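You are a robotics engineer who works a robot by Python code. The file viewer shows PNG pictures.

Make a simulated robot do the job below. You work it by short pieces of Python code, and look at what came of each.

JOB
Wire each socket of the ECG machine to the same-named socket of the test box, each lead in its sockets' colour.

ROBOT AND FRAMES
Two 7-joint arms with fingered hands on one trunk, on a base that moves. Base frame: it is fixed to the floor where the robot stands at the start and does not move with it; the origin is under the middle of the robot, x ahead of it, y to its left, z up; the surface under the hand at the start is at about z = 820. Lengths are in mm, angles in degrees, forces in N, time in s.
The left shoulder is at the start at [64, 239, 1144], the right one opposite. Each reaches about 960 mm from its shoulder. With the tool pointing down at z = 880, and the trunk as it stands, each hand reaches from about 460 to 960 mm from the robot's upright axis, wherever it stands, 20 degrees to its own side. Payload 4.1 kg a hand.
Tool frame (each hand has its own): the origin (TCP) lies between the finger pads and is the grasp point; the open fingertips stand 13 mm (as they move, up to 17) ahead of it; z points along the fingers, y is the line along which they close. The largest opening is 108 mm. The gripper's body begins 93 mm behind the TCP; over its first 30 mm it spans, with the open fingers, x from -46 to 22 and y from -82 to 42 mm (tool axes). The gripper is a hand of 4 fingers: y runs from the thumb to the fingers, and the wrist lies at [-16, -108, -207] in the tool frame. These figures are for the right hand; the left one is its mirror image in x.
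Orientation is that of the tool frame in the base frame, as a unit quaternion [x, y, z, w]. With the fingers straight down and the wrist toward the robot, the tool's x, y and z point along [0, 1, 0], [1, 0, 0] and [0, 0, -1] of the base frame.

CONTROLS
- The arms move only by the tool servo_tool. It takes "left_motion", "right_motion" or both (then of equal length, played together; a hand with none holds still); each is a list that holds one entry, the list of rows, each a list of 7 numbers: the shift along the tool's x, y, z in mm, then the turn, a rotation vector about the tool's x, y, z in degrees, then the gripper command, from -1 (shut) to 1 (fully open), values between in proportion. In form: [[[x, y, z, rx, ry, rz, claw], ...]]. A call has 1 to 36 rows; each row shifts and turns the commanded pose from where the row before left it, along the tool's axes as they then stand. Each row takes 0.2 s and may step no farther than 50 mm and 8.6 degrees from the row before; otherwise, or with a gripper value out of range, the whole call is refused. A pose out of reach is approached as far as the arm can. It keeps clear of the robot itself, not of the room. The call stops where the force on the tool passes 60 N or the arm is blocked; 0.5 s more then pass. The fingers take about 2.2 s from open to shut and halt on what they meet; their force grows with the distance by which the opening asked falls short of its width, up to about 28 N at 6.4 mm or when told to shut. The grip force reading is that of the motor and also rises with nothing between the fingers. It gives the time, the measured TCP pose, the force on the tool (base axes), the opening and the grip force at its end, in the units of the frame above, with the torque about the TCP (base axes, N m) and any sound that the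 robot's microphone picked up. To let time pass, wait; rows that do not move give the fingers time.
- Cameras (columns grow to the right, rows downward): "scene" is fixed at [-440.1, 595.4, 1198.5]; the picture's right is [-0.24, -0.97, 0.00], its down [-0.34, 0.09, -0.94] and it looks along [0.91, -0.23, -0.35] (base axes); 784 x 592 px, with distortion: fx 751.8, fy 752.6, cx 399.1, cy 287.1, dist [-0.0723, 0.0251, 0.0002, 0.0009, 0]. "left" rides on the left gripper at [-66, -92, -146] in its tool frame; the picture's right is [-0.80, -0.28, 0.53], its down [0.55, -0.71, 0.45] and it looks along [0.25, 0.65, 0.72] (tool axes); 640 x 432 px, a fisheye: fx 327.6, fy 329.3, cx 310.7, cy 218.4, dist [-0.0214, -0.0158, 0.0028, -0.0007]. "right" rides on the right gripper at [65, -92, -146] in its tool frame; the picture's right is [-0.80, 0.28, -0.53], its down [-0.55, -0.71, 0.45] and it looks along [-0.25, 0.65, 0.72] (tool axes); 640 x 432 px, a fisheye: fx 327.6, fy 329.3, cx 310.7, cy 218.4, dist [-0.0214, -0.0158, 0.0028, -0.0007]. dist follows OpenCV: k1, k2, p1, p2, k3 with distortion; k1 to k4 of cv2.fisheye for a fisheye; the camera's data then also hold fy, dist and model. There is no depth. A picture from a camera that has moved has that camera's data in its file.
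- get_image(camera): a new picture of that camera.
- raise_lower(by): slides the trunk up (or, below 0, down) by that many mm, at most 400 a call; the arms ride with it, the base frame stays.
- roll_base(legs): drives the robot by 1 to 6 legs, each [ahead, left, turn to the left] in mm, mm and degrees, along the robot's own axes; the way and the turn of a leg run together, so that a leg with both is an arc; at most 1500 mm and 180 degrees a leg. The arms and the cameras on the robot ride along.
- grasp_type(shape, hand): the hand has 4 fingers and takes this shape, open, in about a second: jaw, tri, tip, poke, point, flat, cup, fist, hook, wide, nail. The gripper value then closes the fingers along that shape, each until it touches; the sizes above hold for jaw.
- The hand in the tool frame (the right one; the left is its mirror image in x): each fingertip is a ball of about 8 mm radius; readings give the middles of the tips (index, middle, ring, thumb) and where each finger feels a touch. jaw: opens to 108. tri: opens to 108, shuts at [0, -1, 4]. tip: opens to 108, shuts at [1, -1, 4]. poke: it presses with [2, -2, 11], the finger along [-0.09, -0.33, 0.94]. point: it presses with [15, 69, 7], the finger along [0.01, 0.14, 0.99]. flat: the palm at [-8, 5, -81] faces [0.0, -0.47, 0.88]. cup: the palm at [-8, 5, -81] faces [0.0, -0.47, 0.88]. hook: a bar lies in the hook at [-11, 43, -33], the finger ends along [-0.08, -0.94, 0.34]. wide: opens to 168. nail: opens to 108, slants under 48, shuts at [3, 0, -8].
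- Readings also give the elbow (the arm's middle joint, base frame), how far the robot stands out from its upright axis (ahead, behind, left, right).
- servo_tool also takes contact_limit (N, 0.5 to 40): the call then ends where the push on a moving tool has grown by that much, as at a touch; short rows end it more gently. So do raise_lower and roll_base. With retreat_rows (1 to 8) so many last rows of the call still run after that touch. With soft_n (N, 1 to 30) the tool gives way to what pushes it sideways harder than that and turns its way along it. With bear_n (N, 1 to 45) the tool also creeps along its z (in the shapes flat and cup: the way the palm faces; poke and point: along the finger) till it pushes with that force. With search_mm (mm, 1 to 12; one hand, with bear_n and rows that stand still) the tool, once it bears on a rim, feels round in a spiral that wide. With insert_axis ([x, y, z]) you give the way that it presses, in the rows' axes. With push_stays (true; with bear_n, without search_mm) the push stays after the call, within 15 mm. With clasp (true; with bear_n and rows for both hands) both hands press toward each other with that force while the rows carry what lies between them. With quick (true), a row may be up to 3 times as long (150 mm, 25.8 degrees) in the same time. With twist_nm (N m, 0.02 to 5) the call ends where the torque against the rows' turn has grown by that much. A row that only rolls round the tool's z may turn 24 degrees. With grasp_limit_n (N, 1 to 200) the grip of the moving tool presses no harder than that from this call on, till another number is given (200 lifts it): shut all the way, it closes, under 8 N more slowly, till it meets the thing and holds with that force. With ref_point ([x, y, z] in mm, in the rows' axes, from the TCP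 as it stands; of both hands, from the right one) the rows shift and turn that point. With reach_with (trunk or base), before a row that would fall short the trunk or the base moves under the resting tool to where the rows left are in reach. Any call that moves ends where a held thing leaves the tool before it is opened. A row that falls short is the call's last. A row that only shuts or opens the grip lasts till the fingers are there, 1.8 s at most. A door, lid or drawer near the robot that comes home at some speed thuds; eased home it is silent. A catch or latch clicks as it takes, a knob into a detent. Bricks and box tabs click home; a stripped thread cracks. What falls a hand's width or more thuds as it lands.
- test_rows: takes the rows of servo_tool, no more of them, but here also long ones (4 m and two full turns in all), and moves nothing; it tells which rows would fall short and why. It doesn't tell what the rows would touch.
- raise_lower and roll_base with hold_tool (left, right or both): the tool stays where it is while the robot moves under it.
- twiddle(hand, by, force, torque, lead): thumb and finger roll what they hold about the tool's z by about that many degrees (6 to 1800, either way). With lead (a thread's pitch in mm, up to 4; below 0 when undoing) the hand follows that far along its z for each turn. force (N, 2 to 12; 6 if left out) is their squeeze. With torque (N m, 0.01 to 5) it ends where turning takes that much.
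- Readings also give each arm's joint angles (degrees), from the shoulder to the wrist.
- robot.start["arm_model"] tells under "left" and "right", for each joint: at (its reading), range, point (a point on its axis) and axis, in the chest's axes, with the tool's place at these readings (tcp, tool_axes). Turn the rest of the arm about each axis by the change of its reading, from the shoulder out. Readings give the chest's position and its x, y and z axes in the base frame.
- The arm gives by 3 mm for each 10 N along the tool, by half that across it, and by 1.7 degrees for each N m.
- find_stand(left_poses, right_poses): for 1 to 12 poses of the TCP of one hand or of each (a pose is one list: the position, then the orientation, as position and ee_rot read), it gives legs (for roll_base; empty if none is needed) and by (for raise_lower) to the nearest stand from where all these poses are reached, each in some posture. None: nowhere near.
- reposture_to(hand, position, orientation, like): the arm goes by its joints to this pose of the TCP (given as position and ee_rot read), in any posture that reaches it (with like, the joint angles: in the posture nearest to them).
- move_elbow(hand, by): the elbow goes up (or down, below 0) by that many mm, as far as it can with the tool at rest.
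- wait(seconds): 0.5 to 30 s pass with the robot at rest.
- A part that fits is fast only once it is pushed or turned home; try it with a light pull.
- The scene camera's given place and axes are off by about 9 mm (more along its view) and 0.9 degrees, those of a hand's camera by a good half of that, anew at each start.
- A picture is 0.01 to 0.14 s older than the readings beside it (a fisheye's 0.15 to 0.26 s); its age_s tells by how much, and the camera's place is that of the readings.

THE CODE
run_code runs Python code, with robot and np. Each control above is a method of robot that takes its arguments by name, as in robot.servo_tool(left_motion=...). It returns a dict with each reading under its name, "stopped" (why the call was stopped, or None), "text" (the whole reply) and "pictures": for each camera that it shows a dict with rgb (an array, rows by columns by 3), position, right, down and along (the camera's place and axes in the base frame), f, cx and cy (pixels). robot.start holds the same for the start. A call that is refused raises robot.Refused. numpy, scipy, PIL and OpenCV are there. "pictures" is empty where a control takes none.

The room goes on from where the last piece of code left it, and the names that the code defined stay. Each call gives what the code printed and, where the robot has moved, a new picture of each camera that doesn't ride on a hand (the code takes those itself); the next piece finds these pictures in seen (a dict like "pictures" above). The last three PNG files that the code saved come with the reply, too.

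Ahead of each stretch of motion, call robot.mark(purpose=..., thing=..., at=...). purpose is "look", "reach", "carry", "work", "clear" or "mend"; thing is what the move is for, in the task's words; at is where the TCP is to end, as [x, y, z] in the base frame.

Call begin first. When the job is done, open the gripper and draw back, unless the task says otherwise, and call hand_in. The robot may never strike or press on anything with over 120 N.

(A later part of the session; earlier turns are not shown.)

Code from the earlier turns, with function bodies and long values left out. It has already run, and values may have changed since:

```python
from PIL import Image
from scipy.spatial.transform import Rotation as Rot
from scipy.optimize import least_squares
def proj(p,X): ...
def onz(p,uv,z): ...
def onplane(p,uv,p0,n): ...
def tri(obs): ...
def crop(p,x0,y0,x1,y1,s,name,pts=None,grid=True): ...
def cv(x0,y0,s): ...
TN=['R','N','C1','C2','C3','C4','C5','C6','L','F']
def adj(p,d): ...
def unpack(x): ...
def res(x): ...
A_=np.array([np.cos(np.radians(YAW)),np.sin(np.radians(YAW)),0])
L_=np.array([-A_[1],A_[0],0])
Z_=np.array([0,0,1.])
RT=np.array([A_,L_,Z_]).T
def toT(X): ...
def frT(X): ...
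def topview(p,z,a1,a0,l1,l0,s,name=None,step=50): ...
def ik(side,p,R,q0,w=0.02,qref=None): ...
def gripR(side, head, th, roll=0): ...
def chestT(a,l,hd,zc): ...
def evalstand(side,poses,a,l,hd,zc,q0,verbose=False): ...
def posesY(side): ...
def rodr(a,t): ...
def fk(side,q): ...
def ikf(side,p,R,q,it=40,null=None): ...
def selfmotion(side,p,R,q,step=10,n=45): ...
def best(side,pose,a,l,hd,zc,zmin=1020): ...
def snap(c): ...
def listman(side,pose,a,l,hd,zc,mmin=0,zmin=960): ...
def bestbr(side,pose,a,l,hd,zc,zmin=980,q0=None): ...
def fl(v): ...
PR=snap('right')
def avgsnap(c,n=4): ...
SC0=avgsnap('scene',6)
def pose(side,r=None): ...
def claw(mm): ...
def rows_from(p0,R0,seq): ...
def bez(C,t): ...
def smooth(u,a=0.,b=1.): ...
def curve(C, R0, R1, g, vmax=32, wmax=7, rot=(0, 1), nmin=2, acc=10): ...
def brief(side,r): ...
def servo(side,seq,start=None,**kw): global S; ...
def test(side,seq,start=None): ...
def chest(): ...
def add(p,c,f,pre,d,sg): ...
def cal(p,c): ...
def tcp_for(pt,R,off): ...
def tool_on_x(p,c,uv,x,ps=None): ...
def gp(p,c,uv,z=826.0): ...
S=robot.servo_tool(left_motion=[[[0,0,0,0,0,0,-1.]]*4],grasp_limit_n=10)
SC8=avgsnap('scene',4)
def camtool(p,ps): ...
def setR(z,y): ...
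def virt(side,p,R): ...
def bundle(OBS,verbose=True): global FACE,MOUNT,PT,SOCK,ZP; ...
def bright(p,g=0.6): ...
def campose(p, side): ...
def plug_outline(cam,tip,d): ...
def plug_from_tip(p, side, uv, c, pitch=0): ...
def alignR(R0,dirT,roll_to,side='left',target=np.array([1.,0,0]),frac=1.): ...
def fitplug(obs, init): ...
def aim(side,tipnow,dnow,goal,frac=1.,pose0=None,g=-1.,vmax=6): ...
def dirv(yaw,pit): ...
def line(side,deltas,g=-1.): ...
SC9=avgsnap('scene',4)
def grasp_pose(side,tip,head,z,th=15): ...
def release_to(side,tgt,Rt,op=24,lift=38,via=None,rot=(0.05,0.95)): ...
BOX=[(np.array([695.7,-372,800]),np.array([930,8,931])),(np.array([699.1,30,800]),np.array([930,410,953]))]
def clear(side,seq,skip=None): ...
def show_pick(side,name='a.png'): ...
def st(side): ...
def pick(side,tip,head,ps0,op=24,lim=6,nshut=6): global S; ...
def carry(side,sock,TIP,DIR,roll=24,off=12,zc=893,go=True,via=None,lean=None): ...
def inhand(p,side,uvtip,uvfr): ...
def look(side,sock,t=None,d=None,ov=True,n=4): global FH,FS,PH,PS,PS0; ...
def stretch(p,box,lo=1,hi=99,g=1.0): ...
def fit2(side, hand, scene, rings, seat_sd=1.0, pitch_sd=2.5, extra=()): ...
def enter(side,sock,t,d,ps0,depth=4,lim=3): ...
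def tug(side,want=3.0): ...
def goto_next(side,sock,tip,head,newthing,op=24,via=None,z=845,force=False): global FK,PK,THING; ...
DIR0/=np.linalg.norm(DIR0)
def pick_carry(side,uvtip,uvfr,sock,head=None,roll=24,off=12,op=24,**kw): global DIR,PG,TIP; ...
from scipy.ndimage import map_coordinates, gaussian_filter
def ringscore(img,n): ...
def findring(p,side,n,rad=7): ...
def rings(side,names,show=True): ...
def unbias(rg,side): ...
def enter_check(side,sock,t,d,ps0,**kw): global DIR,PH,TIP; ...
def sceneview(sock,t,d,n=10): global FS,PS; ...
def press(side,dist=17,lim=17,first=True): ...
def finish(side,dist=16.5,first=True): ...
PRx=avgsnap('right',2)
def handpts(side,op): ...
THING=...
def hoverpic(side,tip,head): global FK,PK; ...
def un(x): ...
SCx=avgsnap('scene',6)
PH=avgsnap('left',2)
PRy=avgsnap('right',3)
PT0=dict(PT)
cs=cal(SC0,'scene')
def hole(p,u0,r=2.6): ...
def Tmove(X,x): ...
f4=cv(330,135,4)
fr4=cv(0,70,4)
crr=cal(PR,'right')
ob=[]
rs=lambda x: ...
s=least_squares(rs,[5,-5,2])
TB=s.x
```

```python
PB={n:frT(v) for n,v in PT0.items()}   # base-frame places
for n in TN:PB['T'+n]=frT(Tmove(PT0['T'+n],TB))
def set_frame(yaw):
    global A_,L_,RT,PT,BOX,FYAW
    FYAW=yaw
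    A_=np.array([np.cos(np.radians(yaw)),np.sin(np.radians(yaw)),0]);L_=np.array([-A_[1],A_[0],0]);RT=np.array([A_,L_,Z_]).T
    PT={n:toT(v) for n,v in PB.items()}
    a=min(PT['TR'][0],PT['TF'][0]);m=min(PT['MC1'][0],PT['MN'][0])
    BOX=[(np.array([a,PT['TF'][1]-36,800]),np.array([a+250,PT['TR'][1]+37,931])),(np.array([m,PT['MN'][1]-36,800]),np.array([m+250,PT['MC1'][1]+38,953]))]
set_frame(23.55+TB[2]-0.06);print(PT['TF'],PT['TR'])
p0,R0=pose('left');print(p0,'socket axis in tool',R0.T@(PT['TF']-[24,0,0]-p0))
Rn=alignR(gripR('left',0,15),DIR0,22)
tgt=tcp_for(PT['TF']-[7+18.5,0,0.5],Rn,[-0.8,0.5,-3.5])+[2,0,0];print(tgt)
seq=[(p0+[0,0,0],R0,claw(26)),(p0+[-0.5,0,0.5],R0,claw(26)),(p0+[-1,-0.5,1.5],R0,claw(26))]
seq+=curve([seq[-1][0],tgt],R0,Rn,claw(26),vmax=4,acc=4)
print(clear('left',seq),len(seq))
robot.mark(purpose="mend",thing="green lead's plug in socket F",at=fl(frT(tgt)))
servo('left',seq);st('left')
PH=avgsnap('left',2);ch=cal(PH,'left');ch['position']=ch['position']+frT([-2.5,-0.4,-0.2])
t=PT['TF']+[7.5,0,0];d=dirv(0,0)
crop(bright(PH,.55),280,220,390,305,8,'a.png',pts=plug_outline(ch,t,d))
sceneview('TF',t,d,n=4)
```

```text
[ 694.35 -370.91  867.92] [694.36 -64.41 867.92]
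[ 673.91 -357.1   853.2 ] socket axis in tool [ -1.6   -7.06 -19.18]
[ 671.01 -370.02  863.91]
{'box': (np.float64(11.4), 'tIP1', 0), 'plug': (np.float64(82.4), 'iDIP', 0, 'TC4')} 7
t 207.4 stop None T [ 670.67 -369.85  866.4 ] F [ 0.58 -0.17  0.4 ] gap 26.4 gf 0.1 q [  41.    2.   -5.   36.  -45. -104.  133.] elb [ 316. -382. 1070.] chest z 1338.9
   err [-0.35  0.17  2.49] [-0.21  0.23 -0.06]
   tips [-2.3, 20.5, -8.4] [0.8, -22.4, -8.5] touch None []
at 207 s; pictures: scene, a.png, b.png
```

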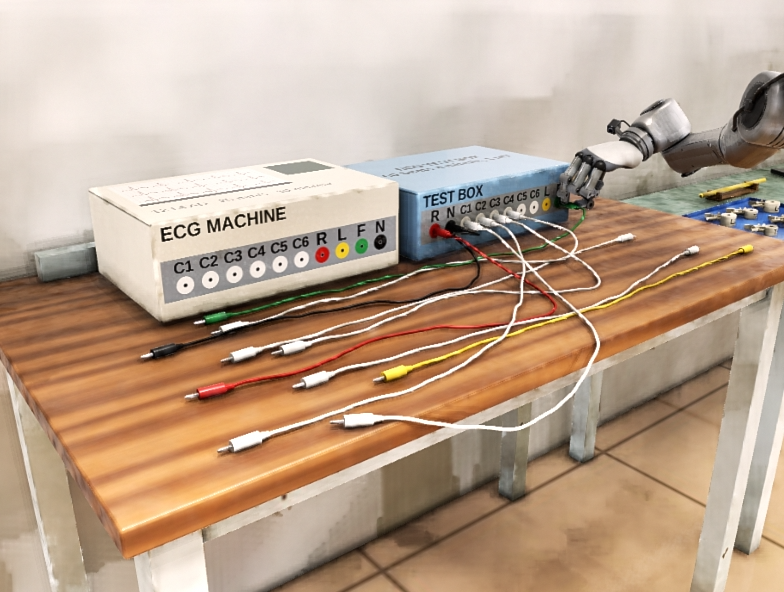

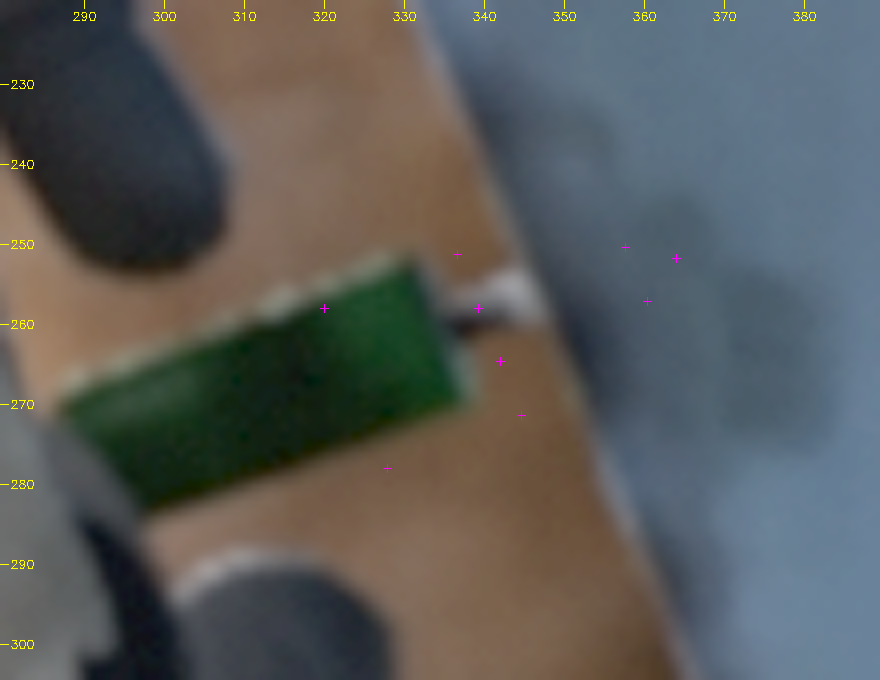

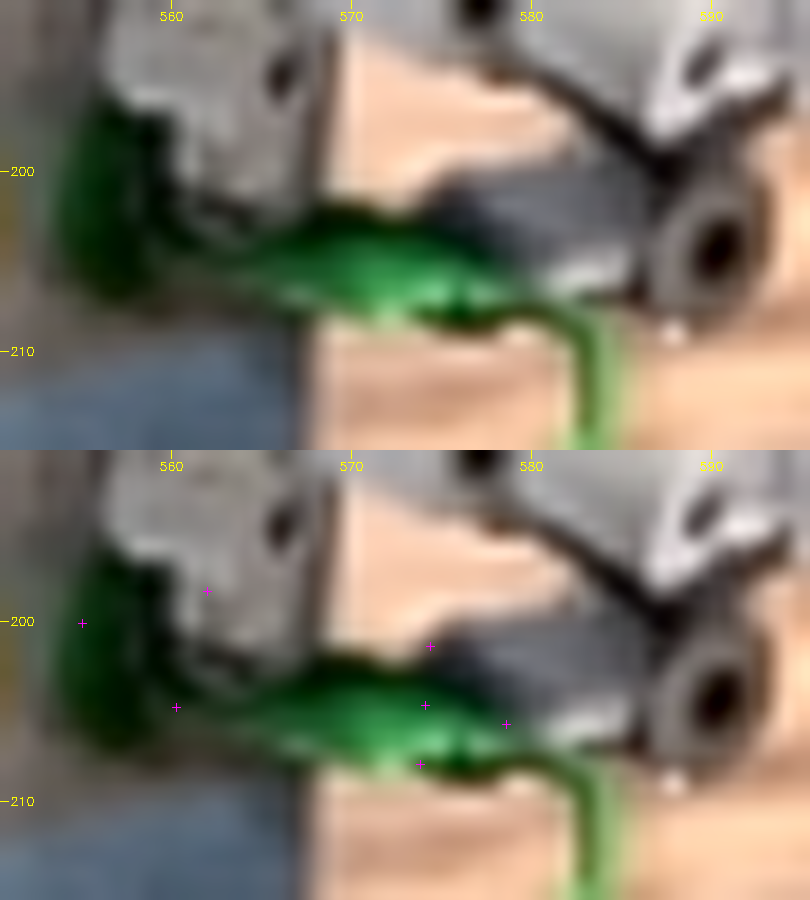

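```python
S=robot.servo_tool(left_motion=[[[0,0,0,0,0,0,-1.]]*7],grasp_limit_n=6);brief('left',S);st('left')
PH=avgsnap('left',2);crop(bright(PH,.55),285,225,365,295,6,'a.png');
```

```text
t 209.9 stop None T [ 670.81 -370.25  866.2 ] F [-0.24  0.89  1.2 ] gap 4.4 gf 5.6 q [  42.    2.   -5.   36.  -45. -104.  133.] elb [ 320. -385. 1072.] chest z 1338.8
   tips [-2.8, 11.3, -7.3] [-1.9, -9.4, -9.4] touch [[-0.3, 6.7, -3.3], None, None, [1.7, -4.0, -2.4]] []
at 210 s; pictures: scene, a.png
```

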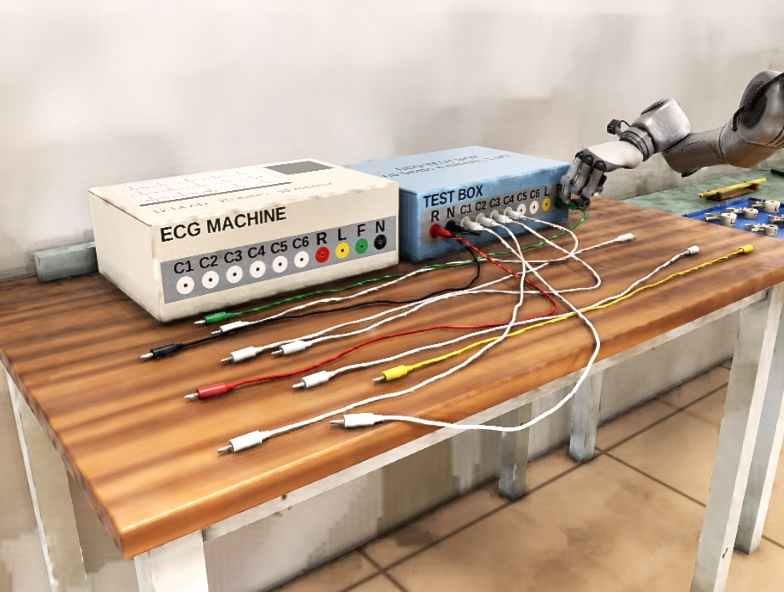

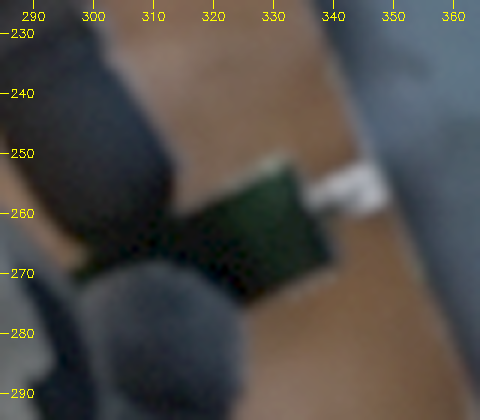

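```python
z=claw(17)
S=robot.servo_tool(left_motion=[[[0,0,0,0,0,0,z],[0,0,1.2,0,0,0,z],[0,0,1.3,0,0,0,z]]+[[0,0,0,0,0,0,-1.]]*6],grasp_limit_n=6);brief('left',S);st('left')
PH=avgsnap('left',2);crop(bright(PH,.55),285,225,365,295,6,'a.png');
```

```text
t 213.4 stop None T [ 670.88 -369.4   862.1 ] F [ 0.49  0.32 -0.1 ] gap 6.7 gf 6.3 q [  42.    2.   -5.   36.  -45. -104.  133.] elb [ 319. -381. 1070.] chest z 1338.8
   tips [-3.0, 12.0, -8.4] [-1.9, -9.4, -9.4] touch [[-1.9, 7.1, -6.3], None, None, [-1.1, -4.1, -7.0]] []
at 213 s; pictures: scene, a.png
```

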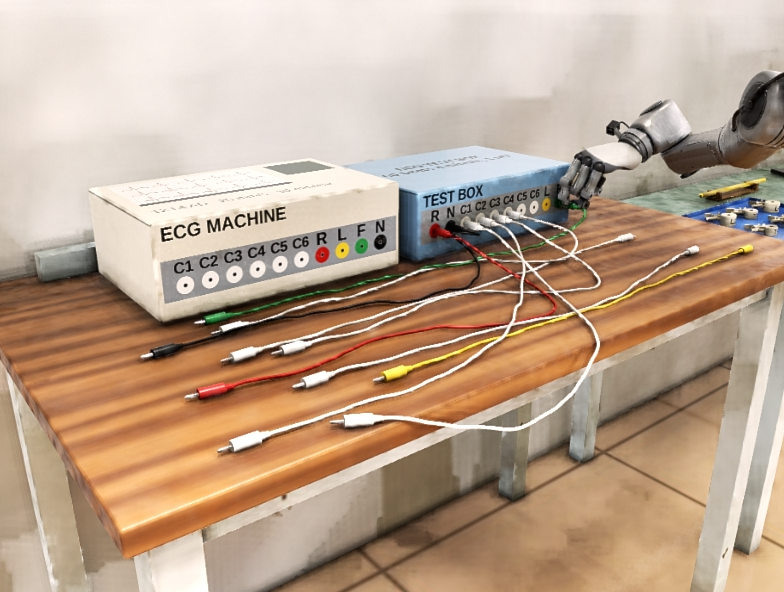

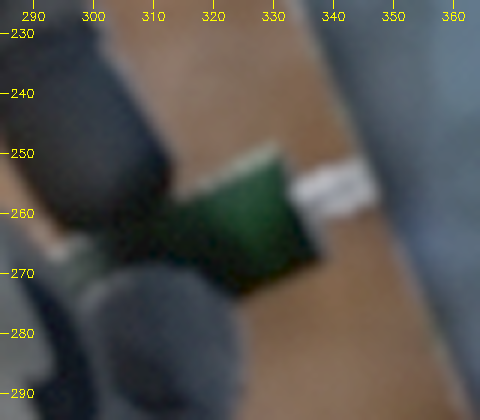

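```python
robot.mark(purpose="work",thing="green lead's plug into socket F",at=fl(frT(pose('left')[0]+[9,0,1.5])))
seq=line('left',[[0.5,-0.2,0.4],[1,-0.5,1.0]]+[[a,-0.8,1.6] for a in (3,5,7,9,11,13,14.5,14.5)])
servo('left',seq,contact_limit=16,grasp_limit_n=20);st('left')
if 'snap' in S['text']:tug('left')
SCy=avgsnap('scene',6);cs=cal(SCy,'scene')
crop(SCy,505,180,600,225,10,'b.png',pts=proj(cs,frT([PT['T'+n] for n in ('C5','C6','L','F')])))
PH=avgsnap('left',2);crop(bright(PH,.55),285,225,365,295,6,'a.png');
```

```text
t 215.9 stop None T [ 682.58 -370.7   864.8 ] F [-11.58  -0.31   2.3 ] gap 5.8 gf 20.1 q [  45.    3.   -5.   29.  -44. -101.  135.] elb [ 330. -392. 1089.] chest z 1339.7
   err [-2.81 -0.5   1.1 ] [-0.08  0.13  0.01]
   tips [-3.1, 11.3, -8.1] [-1.9, -8.9, -9.4] touch [[-2.5, 6.7, -6.9], None, None, [-2.2, -4.3, -6.3]] ['heard: snap']
t 217.2 stop None T [ 681.58 -369.77  865.5 ] F [ 2.12 -0.91  1.9 ] gap 4.9 gf 19.6 q [  44.    2.   -5.   32.  -44. -102.  134.] elb [ 326. -385. 1086.] chest z 1339.5
   err [5.19 0.92 0.7 ] [ 0.19 -0.16 -0.01]
   tips [-3.2, 9.9, -7.9] [-2.6, -9.9, -9.6] touch [[-0.9, 6.1, -5.3], None, None, [-1.0, -4.5, -5.3]] []
   mean [ 2.45 -0.42  1.01]
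at 217 s; pictures: scene, b.png, a.png
```

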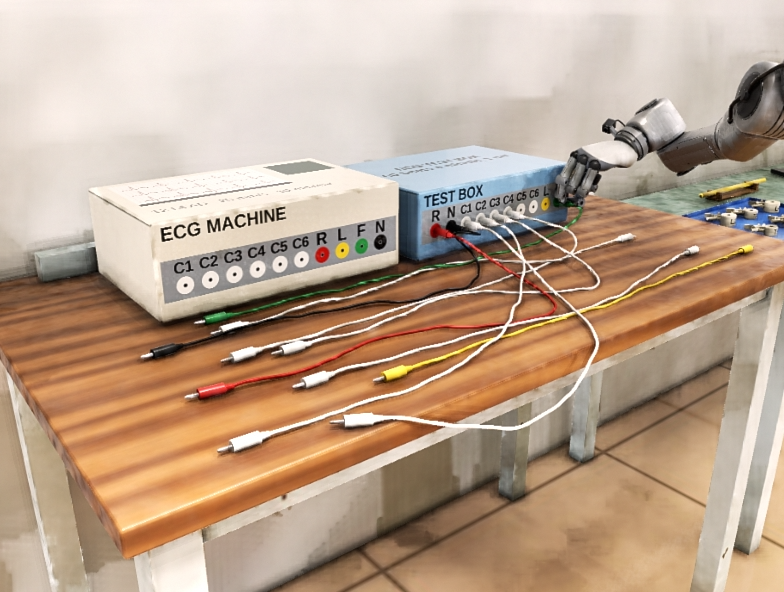

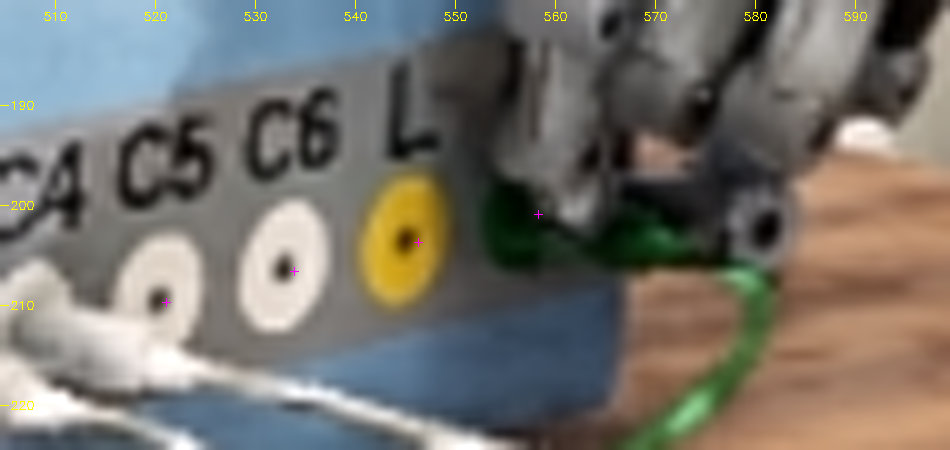

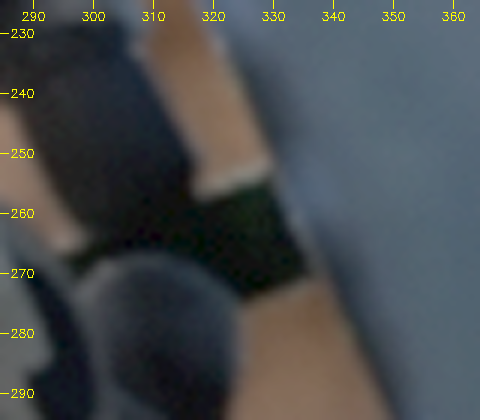

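```python
HD=-90-(FYAW-23.55)
goto_next('left','TF',PT['tw2'],HD,"white lead's plug",via=PT['tw2']+[-25,25,80])
SCy=avgsnap('scene',6);PRy=avgsnap('right',3)
crop(SCy,405,170,605,265,6,'c.png',pts=proj(cs,frT([PT['T'+n] for n in TN])));
```

```text
23 {'box': (np.float64(3.1), 'tIP1', 2), 'plug': (np.float64(98.0), 'iDIP', 2, 'TC4')} every row is in reach
t 218.7 stop None T [ 675.57 -374.65  878.4 ] F [-0.05  0.13  0.4 ] gap 24.5 gf 0.0 q [  43.    2.   -5.   36.  -45. -105.  132.] elb [ 322. -384. 1077.] chest z 1339.3
   err [-3.61  0.33  0.41] [-0.   -0.04  0.13]
t 222.8 stop None T [ 560.63 -389.61  844.6 ] F [0.04 0.54 0.  ] gap 23.7 gf 0.0 q [  2.  28. -20. 107.   6. -64.  58.] elb [ 190. -108.  995.] chest z 1338.3
   err [-2.42  1.43 -0.4 ] [-0.27  0.07  0.25]
at 223 s; pictures: scene, a.png, b.png, c.png
```

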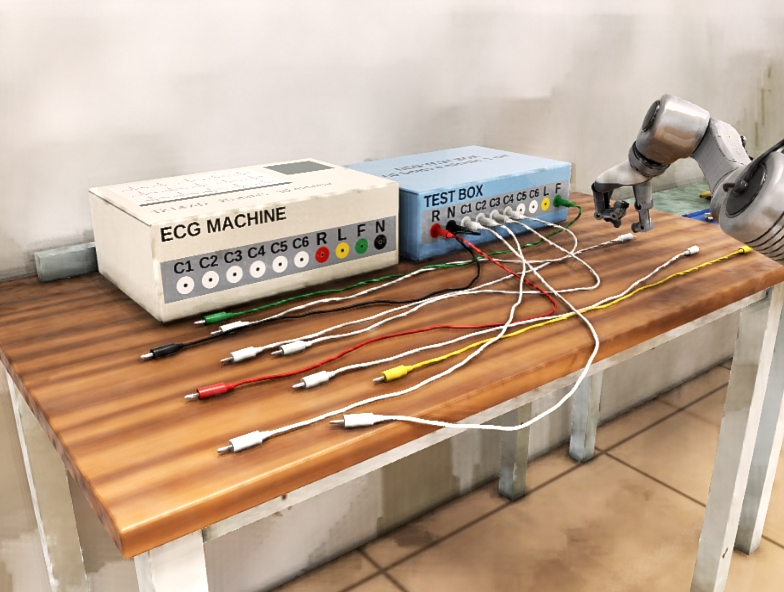

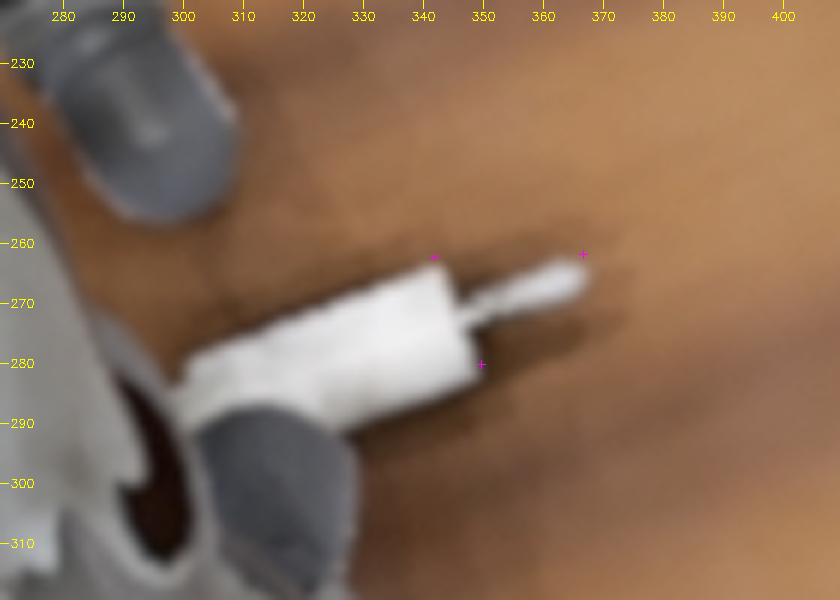

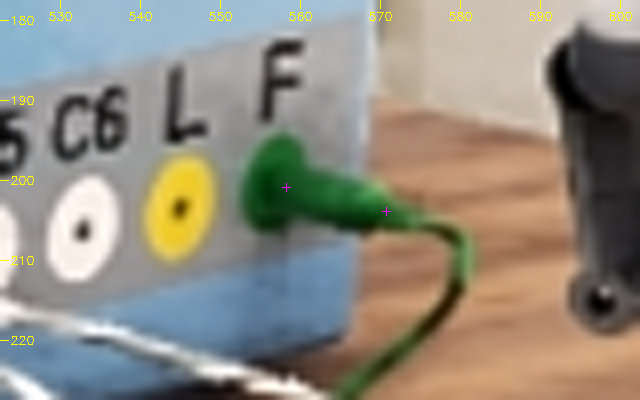

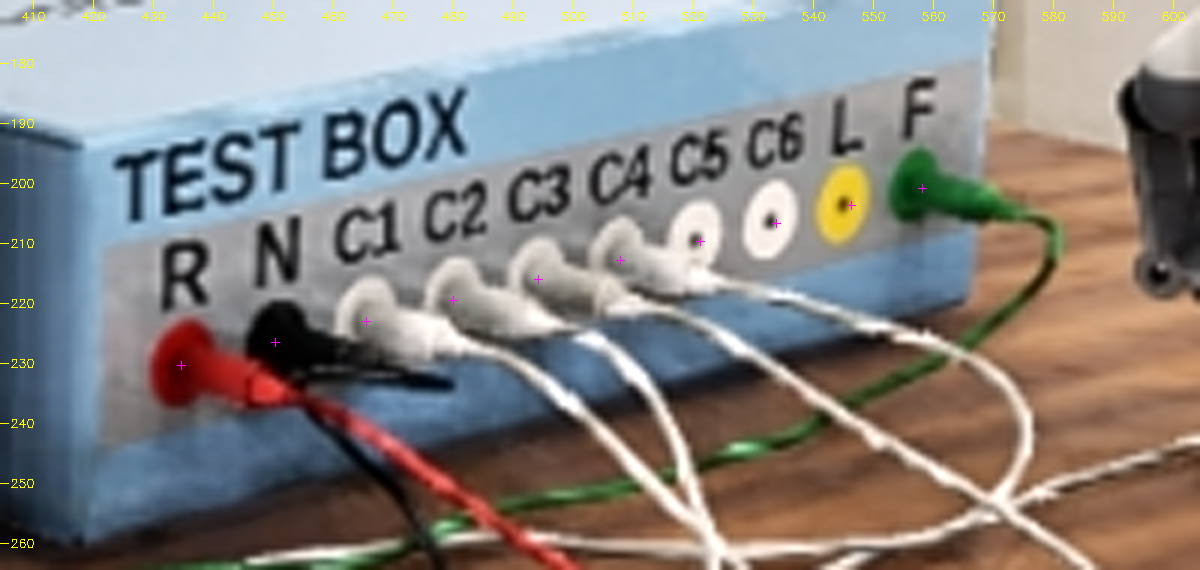

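```python
import inspect
names=['toT','frT','set_frame','Tmove','hole','snap','avgsnap','crop','bright','cv','cal','gp','proj','topview','campose','pose','servo','test','curve','line','aim','alignR','tcp_for','carry','clear','sceneview','hoverpic','grasp_pose','release_to','gripR','pick','pick_carry','look','rings','unbias','fit2','enter_check','finish','tug','goto_next']
ok=0
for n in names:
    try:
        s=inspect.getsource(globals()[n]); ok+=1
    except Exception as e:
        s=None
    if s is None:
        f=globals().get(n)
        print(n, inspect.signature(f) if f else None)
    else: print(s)
print(ok)
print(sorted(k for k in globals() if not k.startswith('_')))
```

```text
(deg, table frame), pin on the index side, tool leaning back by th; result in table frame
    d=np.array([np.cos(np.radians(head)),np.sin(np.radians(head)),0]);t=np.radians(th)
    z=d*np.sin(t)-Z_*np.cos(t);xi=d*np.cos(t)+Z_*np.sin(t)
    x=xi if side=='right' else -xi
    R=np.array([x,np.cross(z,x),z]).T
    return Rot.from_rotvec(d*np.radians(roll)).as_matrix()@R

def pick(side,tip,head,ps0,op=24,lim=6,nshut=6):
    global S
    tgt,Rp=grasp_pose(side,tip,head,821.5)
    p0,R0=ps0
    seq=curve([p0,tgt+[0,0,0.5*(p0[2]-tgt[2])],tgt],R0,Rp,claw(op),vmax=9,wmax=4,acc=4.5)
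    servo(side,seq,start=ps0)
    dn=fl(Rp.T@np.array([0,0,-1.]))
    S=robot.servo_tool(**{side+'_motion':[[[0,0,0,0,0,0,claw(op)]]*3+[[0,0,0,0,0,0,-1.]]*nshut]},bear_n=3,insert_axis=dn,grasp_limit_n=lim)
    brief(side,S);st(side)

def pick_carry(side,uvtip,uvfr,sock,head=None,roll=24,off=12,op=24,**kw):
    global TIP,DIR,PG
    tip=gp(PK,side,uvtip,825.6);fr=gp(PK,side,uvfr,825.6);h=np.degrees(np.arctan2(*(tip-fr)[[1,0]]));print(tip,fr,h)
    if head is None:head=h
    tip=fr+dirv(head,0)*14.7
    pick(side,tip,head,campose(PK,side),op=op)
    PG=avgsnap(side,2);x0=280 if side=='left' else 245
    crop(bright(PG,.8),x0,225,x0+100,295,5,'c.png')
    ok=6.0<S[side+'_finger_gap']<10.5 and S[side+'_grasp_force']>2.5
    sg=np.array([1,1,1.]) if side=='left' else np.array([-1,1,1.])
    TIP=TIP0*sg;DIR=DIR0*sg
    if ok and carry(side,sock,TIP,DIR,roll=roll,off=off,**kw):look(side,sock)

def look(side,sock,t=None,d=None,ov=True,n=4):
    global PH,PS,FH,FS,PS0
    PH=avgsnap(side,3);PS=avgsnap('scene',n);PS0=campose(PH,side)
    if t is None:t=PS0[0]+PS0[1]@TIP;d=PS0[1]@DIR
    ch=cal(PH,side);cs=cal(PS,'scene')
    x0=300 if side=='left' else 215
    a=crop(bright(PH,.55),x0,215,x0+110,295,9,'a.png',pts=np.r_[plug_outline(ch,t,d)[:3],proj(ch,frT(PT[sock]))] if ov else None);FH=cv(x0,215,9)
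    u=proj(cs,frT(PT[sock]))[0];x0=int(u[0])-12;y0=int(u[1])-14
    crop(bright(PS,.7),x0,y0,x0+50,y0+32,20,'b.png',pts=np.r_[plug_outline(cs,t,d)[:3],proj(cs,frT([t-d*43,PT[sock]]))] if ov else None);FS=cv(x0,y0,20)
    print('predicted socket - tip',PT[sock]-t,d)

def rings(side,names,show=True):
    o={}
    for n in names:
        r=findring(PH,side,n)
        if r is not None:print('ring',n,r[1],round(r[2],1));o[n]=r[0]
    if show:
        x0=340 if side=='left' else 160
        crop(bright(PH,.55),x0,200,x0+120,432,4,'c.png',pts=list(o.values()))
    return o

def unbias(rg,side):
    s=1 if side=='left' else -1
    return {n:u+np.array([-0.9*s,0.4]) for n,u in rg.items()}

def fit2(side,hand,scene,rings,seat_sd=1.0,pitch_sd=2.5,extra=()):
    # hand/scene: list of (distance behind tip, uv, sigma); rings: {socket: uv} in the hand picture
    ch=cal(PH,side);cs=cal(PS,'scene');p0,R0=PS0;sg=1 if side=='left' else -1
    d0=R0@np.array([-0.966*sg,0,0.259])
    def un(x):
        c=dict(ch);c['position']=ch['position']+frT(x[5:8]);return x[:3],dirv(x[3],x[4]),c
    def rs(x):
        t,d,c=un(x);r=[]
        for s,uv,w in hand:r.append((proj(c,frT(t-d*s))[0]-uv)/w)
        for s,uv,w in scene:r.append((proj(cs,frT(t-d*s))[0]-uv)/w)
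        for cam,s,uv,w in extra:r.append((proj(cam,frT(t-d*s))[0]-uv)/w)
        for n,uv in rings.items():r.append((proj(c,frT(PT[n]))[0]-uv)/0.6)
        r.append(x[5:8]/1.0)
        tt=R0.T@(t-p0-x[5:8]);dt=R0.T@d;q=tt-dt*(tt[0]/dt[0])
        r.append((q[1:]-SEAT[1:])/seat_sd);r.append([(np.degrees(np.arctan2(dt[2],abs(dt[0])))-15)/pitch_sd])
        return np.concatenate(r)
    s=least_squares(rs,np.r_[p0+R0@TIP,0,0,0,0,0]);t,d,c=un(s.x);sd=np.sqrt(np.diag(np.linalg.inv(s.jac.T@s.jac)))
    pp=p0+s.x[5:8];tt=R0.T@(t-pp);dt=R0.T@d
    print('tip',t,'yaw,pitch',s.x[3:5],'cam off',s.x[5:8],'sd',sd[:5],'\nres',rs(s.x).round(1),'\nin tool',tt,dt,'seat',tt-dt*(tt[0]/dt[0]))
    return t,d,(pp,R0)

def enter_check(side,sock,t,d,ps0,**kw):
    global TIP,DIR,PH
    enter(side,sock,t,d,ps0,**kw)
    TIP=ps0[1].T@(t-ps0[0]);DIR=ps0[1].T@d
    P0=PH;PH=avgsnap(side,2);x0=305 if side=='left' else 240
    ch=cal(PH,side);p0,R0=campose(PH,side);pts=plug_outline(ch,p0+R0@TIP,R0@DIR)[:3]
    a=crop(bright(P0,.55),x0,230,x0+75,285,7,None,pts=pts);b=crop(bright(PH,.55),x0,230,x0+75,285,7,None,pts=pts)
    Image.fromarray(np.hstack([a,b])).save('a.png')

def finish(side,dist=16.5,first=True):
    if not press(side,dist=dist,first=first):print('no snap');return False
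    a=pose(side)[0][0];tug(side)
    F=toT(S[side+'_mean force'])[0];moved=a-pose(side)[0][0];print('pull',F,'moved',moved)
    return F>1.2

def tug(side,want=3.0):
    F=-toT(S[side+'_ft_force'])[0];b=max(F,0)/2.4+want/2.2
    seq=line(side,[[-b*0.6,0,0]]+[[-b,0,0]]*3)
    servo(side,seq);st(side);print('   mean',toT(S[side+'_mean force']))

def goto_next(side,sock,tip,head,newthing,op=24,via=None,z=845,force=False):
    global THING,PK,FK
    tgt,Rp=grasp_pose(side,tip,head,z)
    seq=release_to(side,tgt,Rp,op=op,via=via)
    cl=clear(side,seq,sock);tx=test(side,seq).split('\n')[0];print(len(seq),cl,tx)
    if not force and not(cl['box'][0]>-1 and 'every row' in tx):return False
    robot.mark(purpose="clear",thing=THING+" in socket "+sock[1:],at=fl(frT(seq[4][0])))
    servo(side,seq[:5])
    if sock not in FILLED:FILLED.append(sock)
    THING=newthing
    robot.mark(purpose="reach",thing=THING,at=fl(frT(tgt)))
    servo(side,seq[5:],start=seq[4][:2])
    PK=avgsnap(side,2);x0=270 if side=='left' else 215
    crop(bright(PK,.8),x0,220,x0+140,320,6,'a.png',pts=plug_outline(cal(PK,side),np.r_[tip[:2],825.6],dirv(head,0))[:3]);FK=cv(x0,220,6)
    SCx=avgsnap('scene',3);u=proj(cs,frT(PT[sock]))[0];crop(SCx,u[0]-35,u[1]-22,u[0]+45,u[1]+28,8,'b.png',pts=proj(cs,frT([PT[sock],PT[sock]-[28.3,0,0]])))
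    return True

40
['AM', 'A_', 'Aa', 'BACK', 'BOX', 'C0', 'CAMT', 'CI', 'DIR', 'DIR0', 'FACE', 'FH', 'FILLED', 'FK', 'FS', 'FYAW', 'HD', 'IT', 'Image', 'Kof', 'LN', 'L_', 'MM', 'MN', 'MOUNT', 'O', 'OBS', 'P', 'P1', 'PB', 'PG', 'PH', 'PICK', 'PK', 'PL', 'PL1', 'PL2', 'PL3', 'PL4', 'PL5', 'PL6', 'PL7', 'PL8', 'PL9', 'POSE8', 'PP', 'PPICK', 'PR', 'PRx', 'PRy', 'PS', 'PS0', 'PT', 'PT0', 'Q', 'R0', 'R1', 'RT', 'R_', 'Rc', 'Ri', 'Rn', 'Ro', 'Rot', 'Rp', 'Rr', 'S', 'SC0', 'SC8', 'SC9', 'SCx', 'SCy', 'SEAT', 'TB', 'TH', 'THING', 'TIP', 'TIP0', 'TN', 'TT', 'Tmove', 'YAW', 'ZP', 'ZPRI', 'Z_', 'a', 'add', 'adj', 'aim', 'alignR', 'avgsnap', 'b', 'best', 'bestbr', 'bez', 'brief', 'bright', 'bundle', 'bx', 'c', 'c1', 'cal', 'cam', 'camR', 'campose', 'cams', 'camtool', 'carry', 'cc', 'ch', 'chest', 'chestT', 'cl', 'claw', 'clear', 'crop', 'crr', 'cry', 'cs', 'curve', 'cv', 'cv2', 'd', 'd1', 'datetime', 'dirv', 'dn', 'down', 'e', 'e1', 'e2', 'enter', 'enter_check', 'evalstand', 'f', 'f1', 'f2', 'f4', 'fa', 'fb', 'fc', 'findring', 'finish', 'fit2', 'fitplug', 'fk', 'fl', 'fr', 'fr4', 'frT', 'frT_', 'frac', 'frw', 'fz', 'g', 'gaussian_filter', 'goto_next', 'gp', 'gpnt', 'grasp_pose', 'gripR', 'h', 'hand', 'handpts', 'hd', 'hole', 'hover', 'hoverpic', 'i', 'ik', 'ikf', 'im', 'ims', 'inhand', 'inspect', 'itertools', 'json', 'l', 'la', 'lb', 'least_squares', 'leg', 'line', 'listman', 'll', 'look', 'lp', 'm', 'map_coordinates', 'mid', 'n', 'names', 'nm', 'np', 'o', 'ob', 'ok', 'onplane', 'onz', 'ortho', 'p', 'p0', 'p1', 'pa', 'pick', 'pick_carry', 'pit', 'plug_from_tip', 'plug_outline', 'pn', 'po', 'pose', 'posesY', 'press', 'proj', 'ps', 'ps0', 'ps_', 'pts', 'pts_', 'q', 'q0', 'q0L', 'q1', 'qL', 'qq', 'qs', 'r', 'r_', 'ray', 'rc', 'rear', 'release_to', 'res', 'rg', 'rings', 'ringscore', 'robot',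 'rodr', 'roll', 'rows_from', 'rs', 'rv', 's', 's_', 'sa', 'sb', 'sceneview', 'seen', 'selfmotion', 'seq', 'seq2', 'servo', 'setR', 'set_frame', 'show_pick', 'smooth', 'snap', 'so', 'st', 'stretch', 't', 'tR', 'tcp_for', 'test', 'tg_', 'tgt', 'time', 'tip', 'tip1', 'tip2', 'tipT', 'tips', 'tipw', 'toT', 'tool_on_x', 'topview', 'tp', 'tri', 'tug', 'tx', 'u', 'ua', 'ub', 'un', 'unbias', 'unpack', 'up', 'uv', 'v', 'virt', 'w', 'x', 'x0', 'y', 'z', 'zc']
at 223 s; pictures: none, as the robot has not moved
```

```python
SCy=avgsnap('scene',6);cs=cal(SCy,'scene')
names=['TR','TN','TC1','TC2','TC3','TC4','TC5','TC6','TL','TF']
print(PRy if not isinstance(PRy,dict) else {k:v for k,v in PRy.items()})
pr=proj(cs,[PB[n] for n in names]);print(pr)
for n in ['TC5','TC6','TL']:
    u=proj(cs,PB[n])[0];print(n,u,hole(SCy,u)-u)
u=pr[6]
crop(bright(SCy,.7),u[0]-70,u[1]-30,u[0]+50,u[1]+30,9,'b.png',pts=pr)
PK=avgsnap('left',2);crop(bright(PK,.8),270,220,410,320,6,'a.png');FK=cv(270,220,6)
Image.fromarray(SCy['rgb']).save('c.png')
print(PT0['TR'],PT0['TF'],PT0['TC5'])
```

```text
{'position': array([ 620.7, -332.8, 1491.4]), 'right': array([ 0.28, -0.8 ,  0.53]), 'down': array([-0.71, -0.55, -0.44]), 'along': array([ 0.65, -0.25, -0.72]), 'f': 327.6, 'cx': 310.7, 'cy': 218.4, 'fy': 329.3, 'dist': array([-0.02, -0.02,  0.  , -0.  ]), 'model': 'fisheye', 'age_s': 0.246, 'rgb': array([[[1, 0, 0],
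        [0, 0, 0],
        [0, 0, 0],
        ...,
        [1, 1, 1],
        [1, 0, 0],
        [1, 0, 0]],

       [[0, 0, 0],
        [1, 0, 0],
        [0, 0, 0],
        ...,
        [1, 0, 1],
        [1, 1, 0],
        [0, 0, 0]],

       [[0, 0, 0],
        [0, 0, 0],
        [0, 0, 0],
        ...,
        [0, 0, 1],
        [0, 0, 0],
        [0, 0, 0]],

       ...,

       [[0, 0, 1],
        [0, 0, 0],
        [0, 0, 0],
        ...,
        [0, 0, 0],
        [0, 0, 0],
        [0, 0, 0]],

       [[1, 1, 1],
        [1, 1, 1],
        [0, 0, 0],
        ...,
        [1, 1, 1],
        [1, 0, 1],
        [0, 0, 0]],

       [[0, 0, 0],
        [0, 0, 0],
        [0, 0, 0],
        ...,
        [0, 0, 0],
        [1, 0, 1],
        [1, 0, 1]]], shape=(432, 640, 3), dtype=uint8)}
[[434.69 230.39]
 [450.38 226.63]
 [465.53 223.01]
 [480.16 219.52]
 [494.3  216.15]
 [507.97 212.89]
 [521.18 209.74]
 [533.97 206.7 ]
 [546.34 203.75]
 [558.32 200.9 ]]
TC5 [521.18 209.74] [-0.83 -0.15]
TC6 [533.97 206.7 ] [-1.09 -0.28]
TL [546.34 203.75] [-1.28 -0.16]
[695.8  -29.57 867.92] [ 695.47 -336.07  867.92] [ 695.58 -233.9   867.92]
at 223 s; pictures: b.png, a.png, c.png
```

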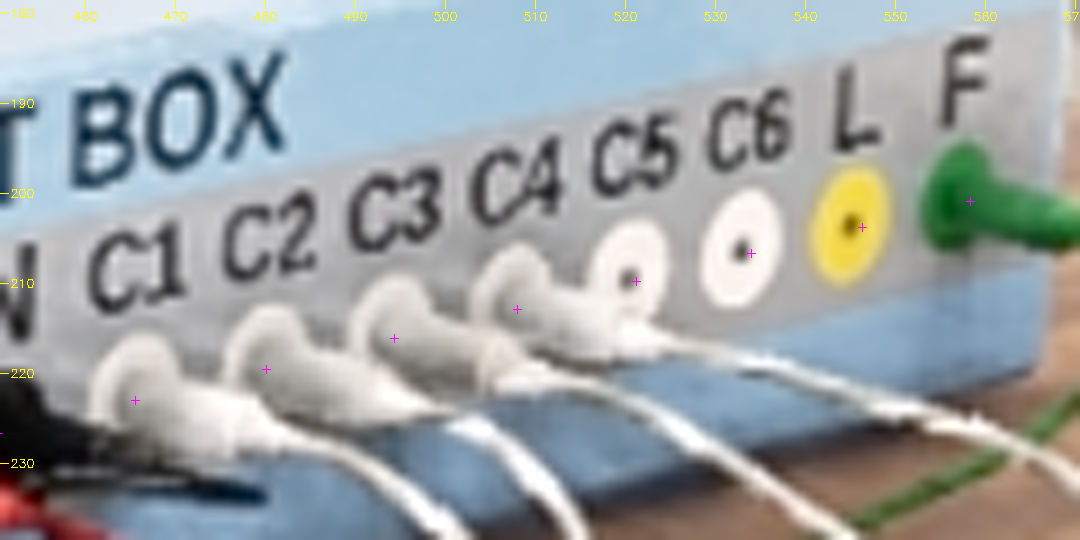

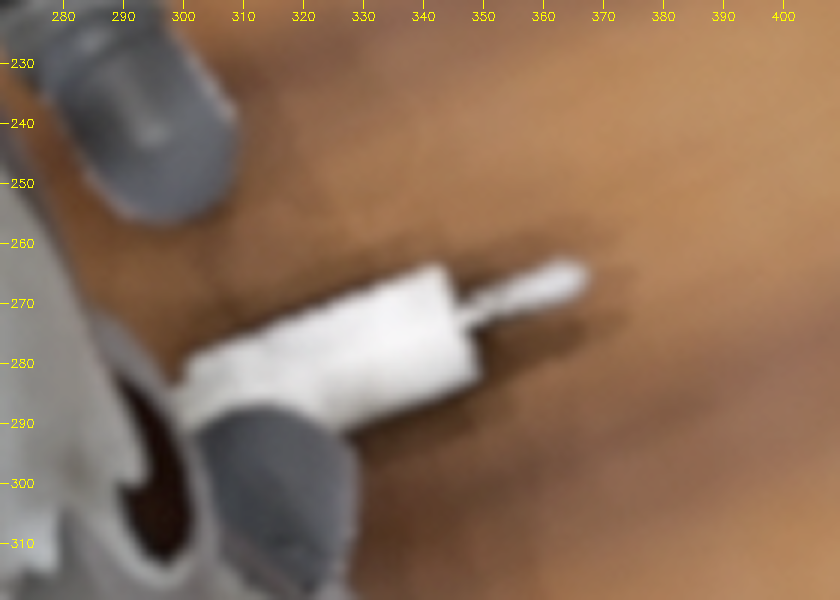

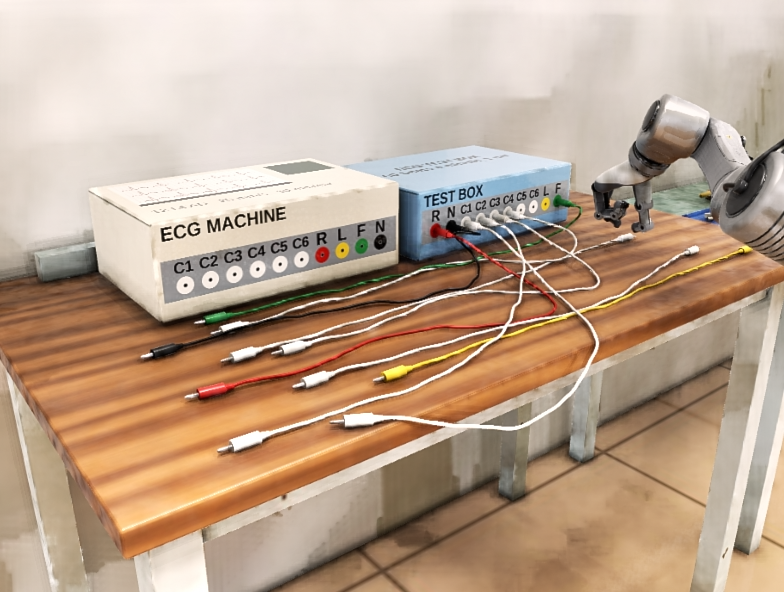

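```python
PRy=avgsnap('right',6);cry=cal(PRy,'right')
pr=proj(cry,[PB[n] for n in names]);print(pr.round(1))
x0,y0=pr.min(0)-25;x1,y1=pr.max(0)+25
crop(bright(PRy,.7),x0,y0,x1,y1,6,'a.png',pts=pr)
RT0=np.array([[np.cos(np.radians(23.546667)),np.sin(np.radians(23.546667)),0],[-np.sin(np.radians(23.546667)),np.cos(np.radians(23.546667)),0],[0,0,1]]).T
f0=lambda X:np.array(X,float)@RT0.T
print(f0(Tmove(PT0['TC5'],TB))-PB['TC5'])
for nm,pp in [('SC0',SC0),('SC8',SC8),('SC9',SC9)]:
    print(nm,[ (n,(hole(pp,proj(cs,f0(PT0[n]))[0])-proj(cs,f0(PT0[n]))[0]).round(2)) for n in ['TC5','TC6','TL','MC1','MC6','MR','ML']])
print('now',[ (n,(hole(SCy,proj(cs,f0(PT0[n]))[0])-proj(cs,f0(PT0[n]))[0]).round(2)) for n in ['MC1','MC6','MR','ML']])
print(type(PRx),type(PR))
```

```text
[[-51.6 186.2]
 [-43.3 188.8]
 [-34.3 191.4]
 [-24.7 194.2]
 [-14.5 197.1]
 [ -3.7 200.1]
 [  7.8 203.1]
 [ 19.9 206.2]
 [ 32.7 209.4]
 [ 46.  212.6]]
[ 0.   -0.04  0.  ]
SC0 [('TC5', array([-0.15, -0.01])), ('TC6', array([-0.14,  0.13])), ('TL', array([-0.13,  0.11])), ('MC1', array([-0.12,  0.05])), ('MC6', array([-0.  ,  0.09])), ('MR', array([0.03, 0.04])), ('ML', array([0.11, 0.07]))]
SC8 [('TC5', array([-0.14, -0.  ])), ('TC6', array([-0.15,  0.13])), ('TL', array([-0.14,  0.11])), ('MC1', array([-0.12,  0.05])), ('MC6', array([0.  , 0.09])), ('MR', array([0.09, 0.04])), ('ML', array([0.11, 0.1 ]))]
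SC9 [('TC5', array([-0.14,  0.  ])), ('TC6', array([-0.15,  0.14])), ('TL', array([-0.14,  0.1 ])), ('MC1', array([-0.12,  0.04])), ('MC6', array([-0.  ,  0.09])), ('MR', array([0.04, 0.02])), ('ML', array([0.11, 0.09]))]
now [('MC1', array([-0.12,  0.04])), ('MC6', array([-0.  ,  0.09])), ('MR', array([0.36, 0.08])), ('ML', array([0.1 , 0.09]))]
<class 'dict'> <class 'dict'>
at 223 s; pictures: a.png
```

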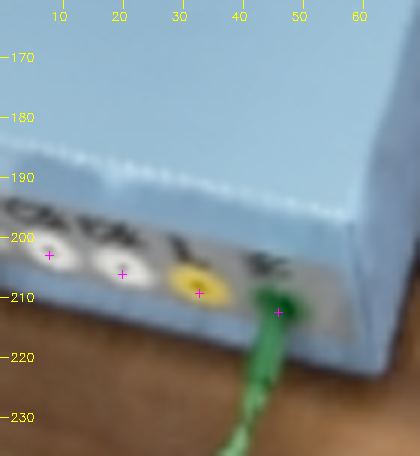

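```python
def gray(p):
    g=p['rgb'].astype(float).mean(2);return gaussian_filter(g,0.6)-gaussian_filter(g,4)
ll_,zz_=np.mgrid[-360:0:1.5,882:926:1.2];F1=np.c_[np.full(ll_.size,695.6),ll_.ravel(),zz_.ravel()]
aa_,l2_=np.mgrid[705:880:3,-345:-25:2];F2=np.c_[aa_.ravel(),l2_.ravel(),np.full(aa_.size,931.)]
FP=np.r_[F1,F2]
def samp(g,c,X):
    u=proj(c,f0(X));return map_coordinates(g,[u[:,1],u[:,0]],order=3,mode='nearest')
def fit_tbox(Pn,x0,ref=SC8):
    g0=gray(ref);g1=gray(Pn);v0=samp(g0,cs,FP)
    def rs(x):return samp(g1,cs,Tmove(FP,x))*x[3]-v0
    s=least_squares(rs,np.r_[x0,1.],loss='soft_l1',f_scale=5,diff_step=None,x_scale=[1,1,.2,.1]);
    print(s.x,np.sqrt(np.mean(s.fun**2)),np.sqrt(np.mean(v0**2)),np.sqrt(np.diag(np.linalg.inv(s.jac.T@s.jac)))*5*3)
    return s.x[:3]
for x0 in [TB,[7.5,-8.8,2.7],[7,-7,2.7],[9,-11,2.5]]:
    X=fit_tbox(SCy,np.array(x0))
for n in ['TC5','TC6','TL']:
    u=proj(cs,f0(Tmove(PT0[n],X)))[0];print(n,hole(SCy,u)-u)
print(Tmove(PT0['TC5'],X)-Tmove(PT0['TC5'],TB),Tmove(PT0['TL'],X)-Tmove(PT0['TL'],TB),Tmove(PT0['TR'],X)-Tmove(PT0['TR'],TB))
```

```text
[ 8.3  -9.85  2.9   0.62] 19.327486616111287 20.63959773309355 [0.11 0.12 0.03 0.01]
[ 8.3  -9.85  2.9   0.62] 19.327486427464432 20.63959773309355 [0.11 0.12 0.03 0.01]
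[ 8.3  -9.85  2.9   0.62] 19.327482020742732 20.63959773309355 [0.11 0.12 0.03 0.01]
[ 8.3  -9.85  2.9   0.62] 19.32748030378399 20.63959773309355 [0.11 0.12 0.03 0.01]
TC5 [-0.17  0.24]
TC6 [-0.23  0.14]
TL [-0.23  0.29]
[ 2.57 -1.02  0.  ] [ 3.41 -0.98  0.  ] [ 0.05 -1.13  0.  ]
at 223 s; pictures: none, as the robot has not moved
```

```python
for ref in [SC0,SC9]:
    X=fit_tbox(SCy,np.array([8,-9.5,2.8]),ref)
    for n in ['TC5','TC6','TL']:
        u=proj(cs,f0(Tmove(PT0[n],X)))[0];print(n,hole(SCy,u)-u)
ims=[crop(p,380,130,600,270,3,None) for p in [SC0,SC8,SCy]]
Image.fromarray(np.vstack(ims)).save('a.png')
```

```text
[ 8.11 -9.49  2.89  0.93] 6.58529310233996 21.23632591393951 [0.06 0.06 0.02 0.01]
TC5 [-0.12  0.19]
TC6 [-0.18  0.09]
TL [-0.19  0.24]
[ 7.91 -8.97  2.49  0.44] 23.361461985202578 24.011411283732034 [0.18 0.19 0.05 0.01]
TC5 [-0.15  0.08]
TC6 [-0.32 -0.04]
TL [-0.44  0.09]
at 223 s; pictures: a.png
```

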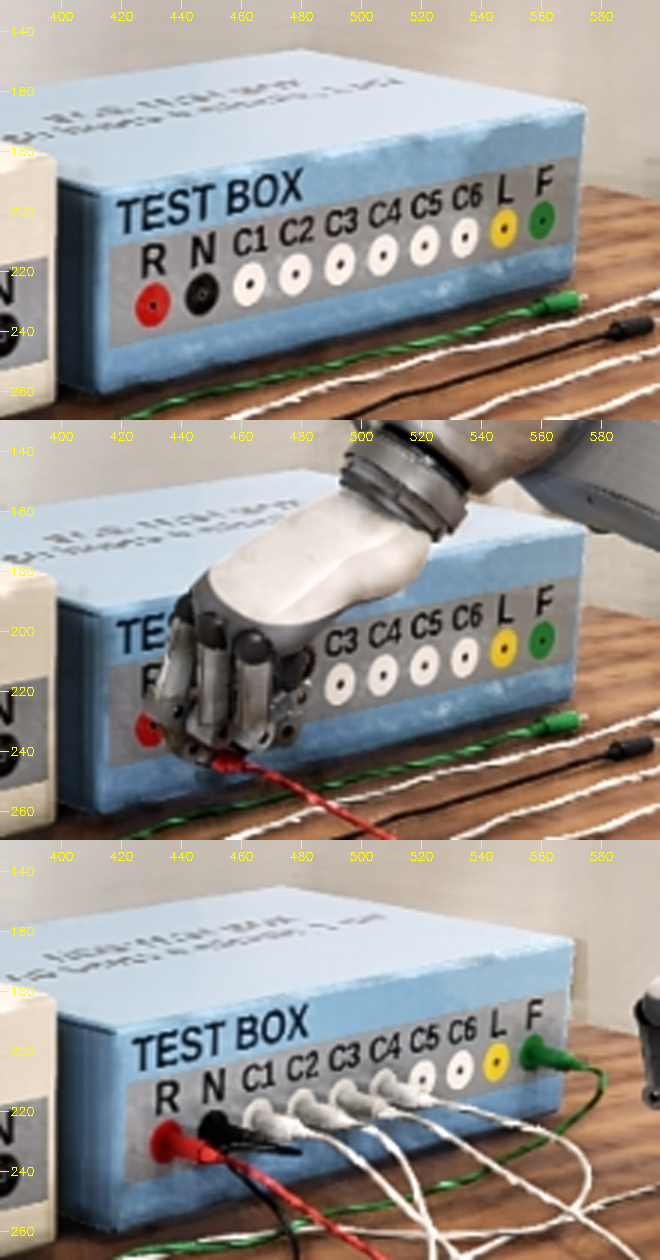

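```python
TB=np.array([8.11,-9.49,2.89])
for n in names:PB[n]=f0(Tmove(PT0[n],TB))
set_frame(23.546667+TB[2]-0.06);HD=-90-(FYAW-23.546667)
tip=gp(PK,'left',FK(588,274),825.6);fr=gp(PK,'left',FK(462,322),825.6);h=np.degrees(np.arctan2(*(tip-fr)[[1,0]]));print(tip,fr,h,HD,THING,np.linalg.norm(tip-fr))
pick_carry('left',FK(588,274),FK(462,322),'TC5',head=(h+HD)/2,off=16)
```

```text
[ 554.36 -430.01  825.6 ] [ 555.99 -416.38  825.6 ] -96.85256178356602 -92.83 white lead's plug 13.734050834775493
[ 554.36 -430.01  825.6 ] [ 555.99 -416.38  825.6 ] -96.85256178356602
t 224.6 stop None T [ 560.15 -399.22  820.9 ] F [0.36 0.72 0.6 ] gap 23.7 gf 0.1 q [  3.  28. -21. 103.   6. -60.  57.] elb [ 190. -106.  999.] chest z 1338.3
   err [ 2.64 -0.82 -0.6 ] [ 0.13 -0.21  0.28]
t 226.9 stop None T [ 559.75 -400.03  820.9 ] F [-0.63  1.43  3.8 ] gap 9.5 gf 4.1 q [  3.  28. -21. 103.   6. -60.  57.] elb [ 195. -112. 1000.] chest z 1337.1
   tips [-2.7, 10.8, -7.5] [-1.8, -13.3, -9.1] touch [[-1.0, 6.0, -5.1], None, None, [0.1, -6.2, -7.0]] []
26 {'box': (np.float64(28.4), 'cam', 25), 'plug': (np.float64(18.1), 'itip', 25, 'TC4')} every row is in reach
t 232.6 stop None T [ 645.53 -277.25  864.  ] F [ 0.   -0.45 -0.8 ] gap 8.4 gf 2.7 q [  28.    8.   -5.   56.  -47. -106.  124.] elb [ 279. -307. 1022.] chest z 1339.3
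   err [ 0.05  0.8  -1.81] [ 0.02  0.07 -0.22]
   tips [-2.7, 10.8, -7.5] [-1.8, -13.3, -9.1] touch [[-2.0, 5.2, -7.3], None, None, [0.1, -6.4, -6.8]] []
predicted socket - tip [14.61 -1.37  2.12] [ 1.   -0.01  0.  ]
at 233 s; pictures: scene, c.png, a.png, b.png
```

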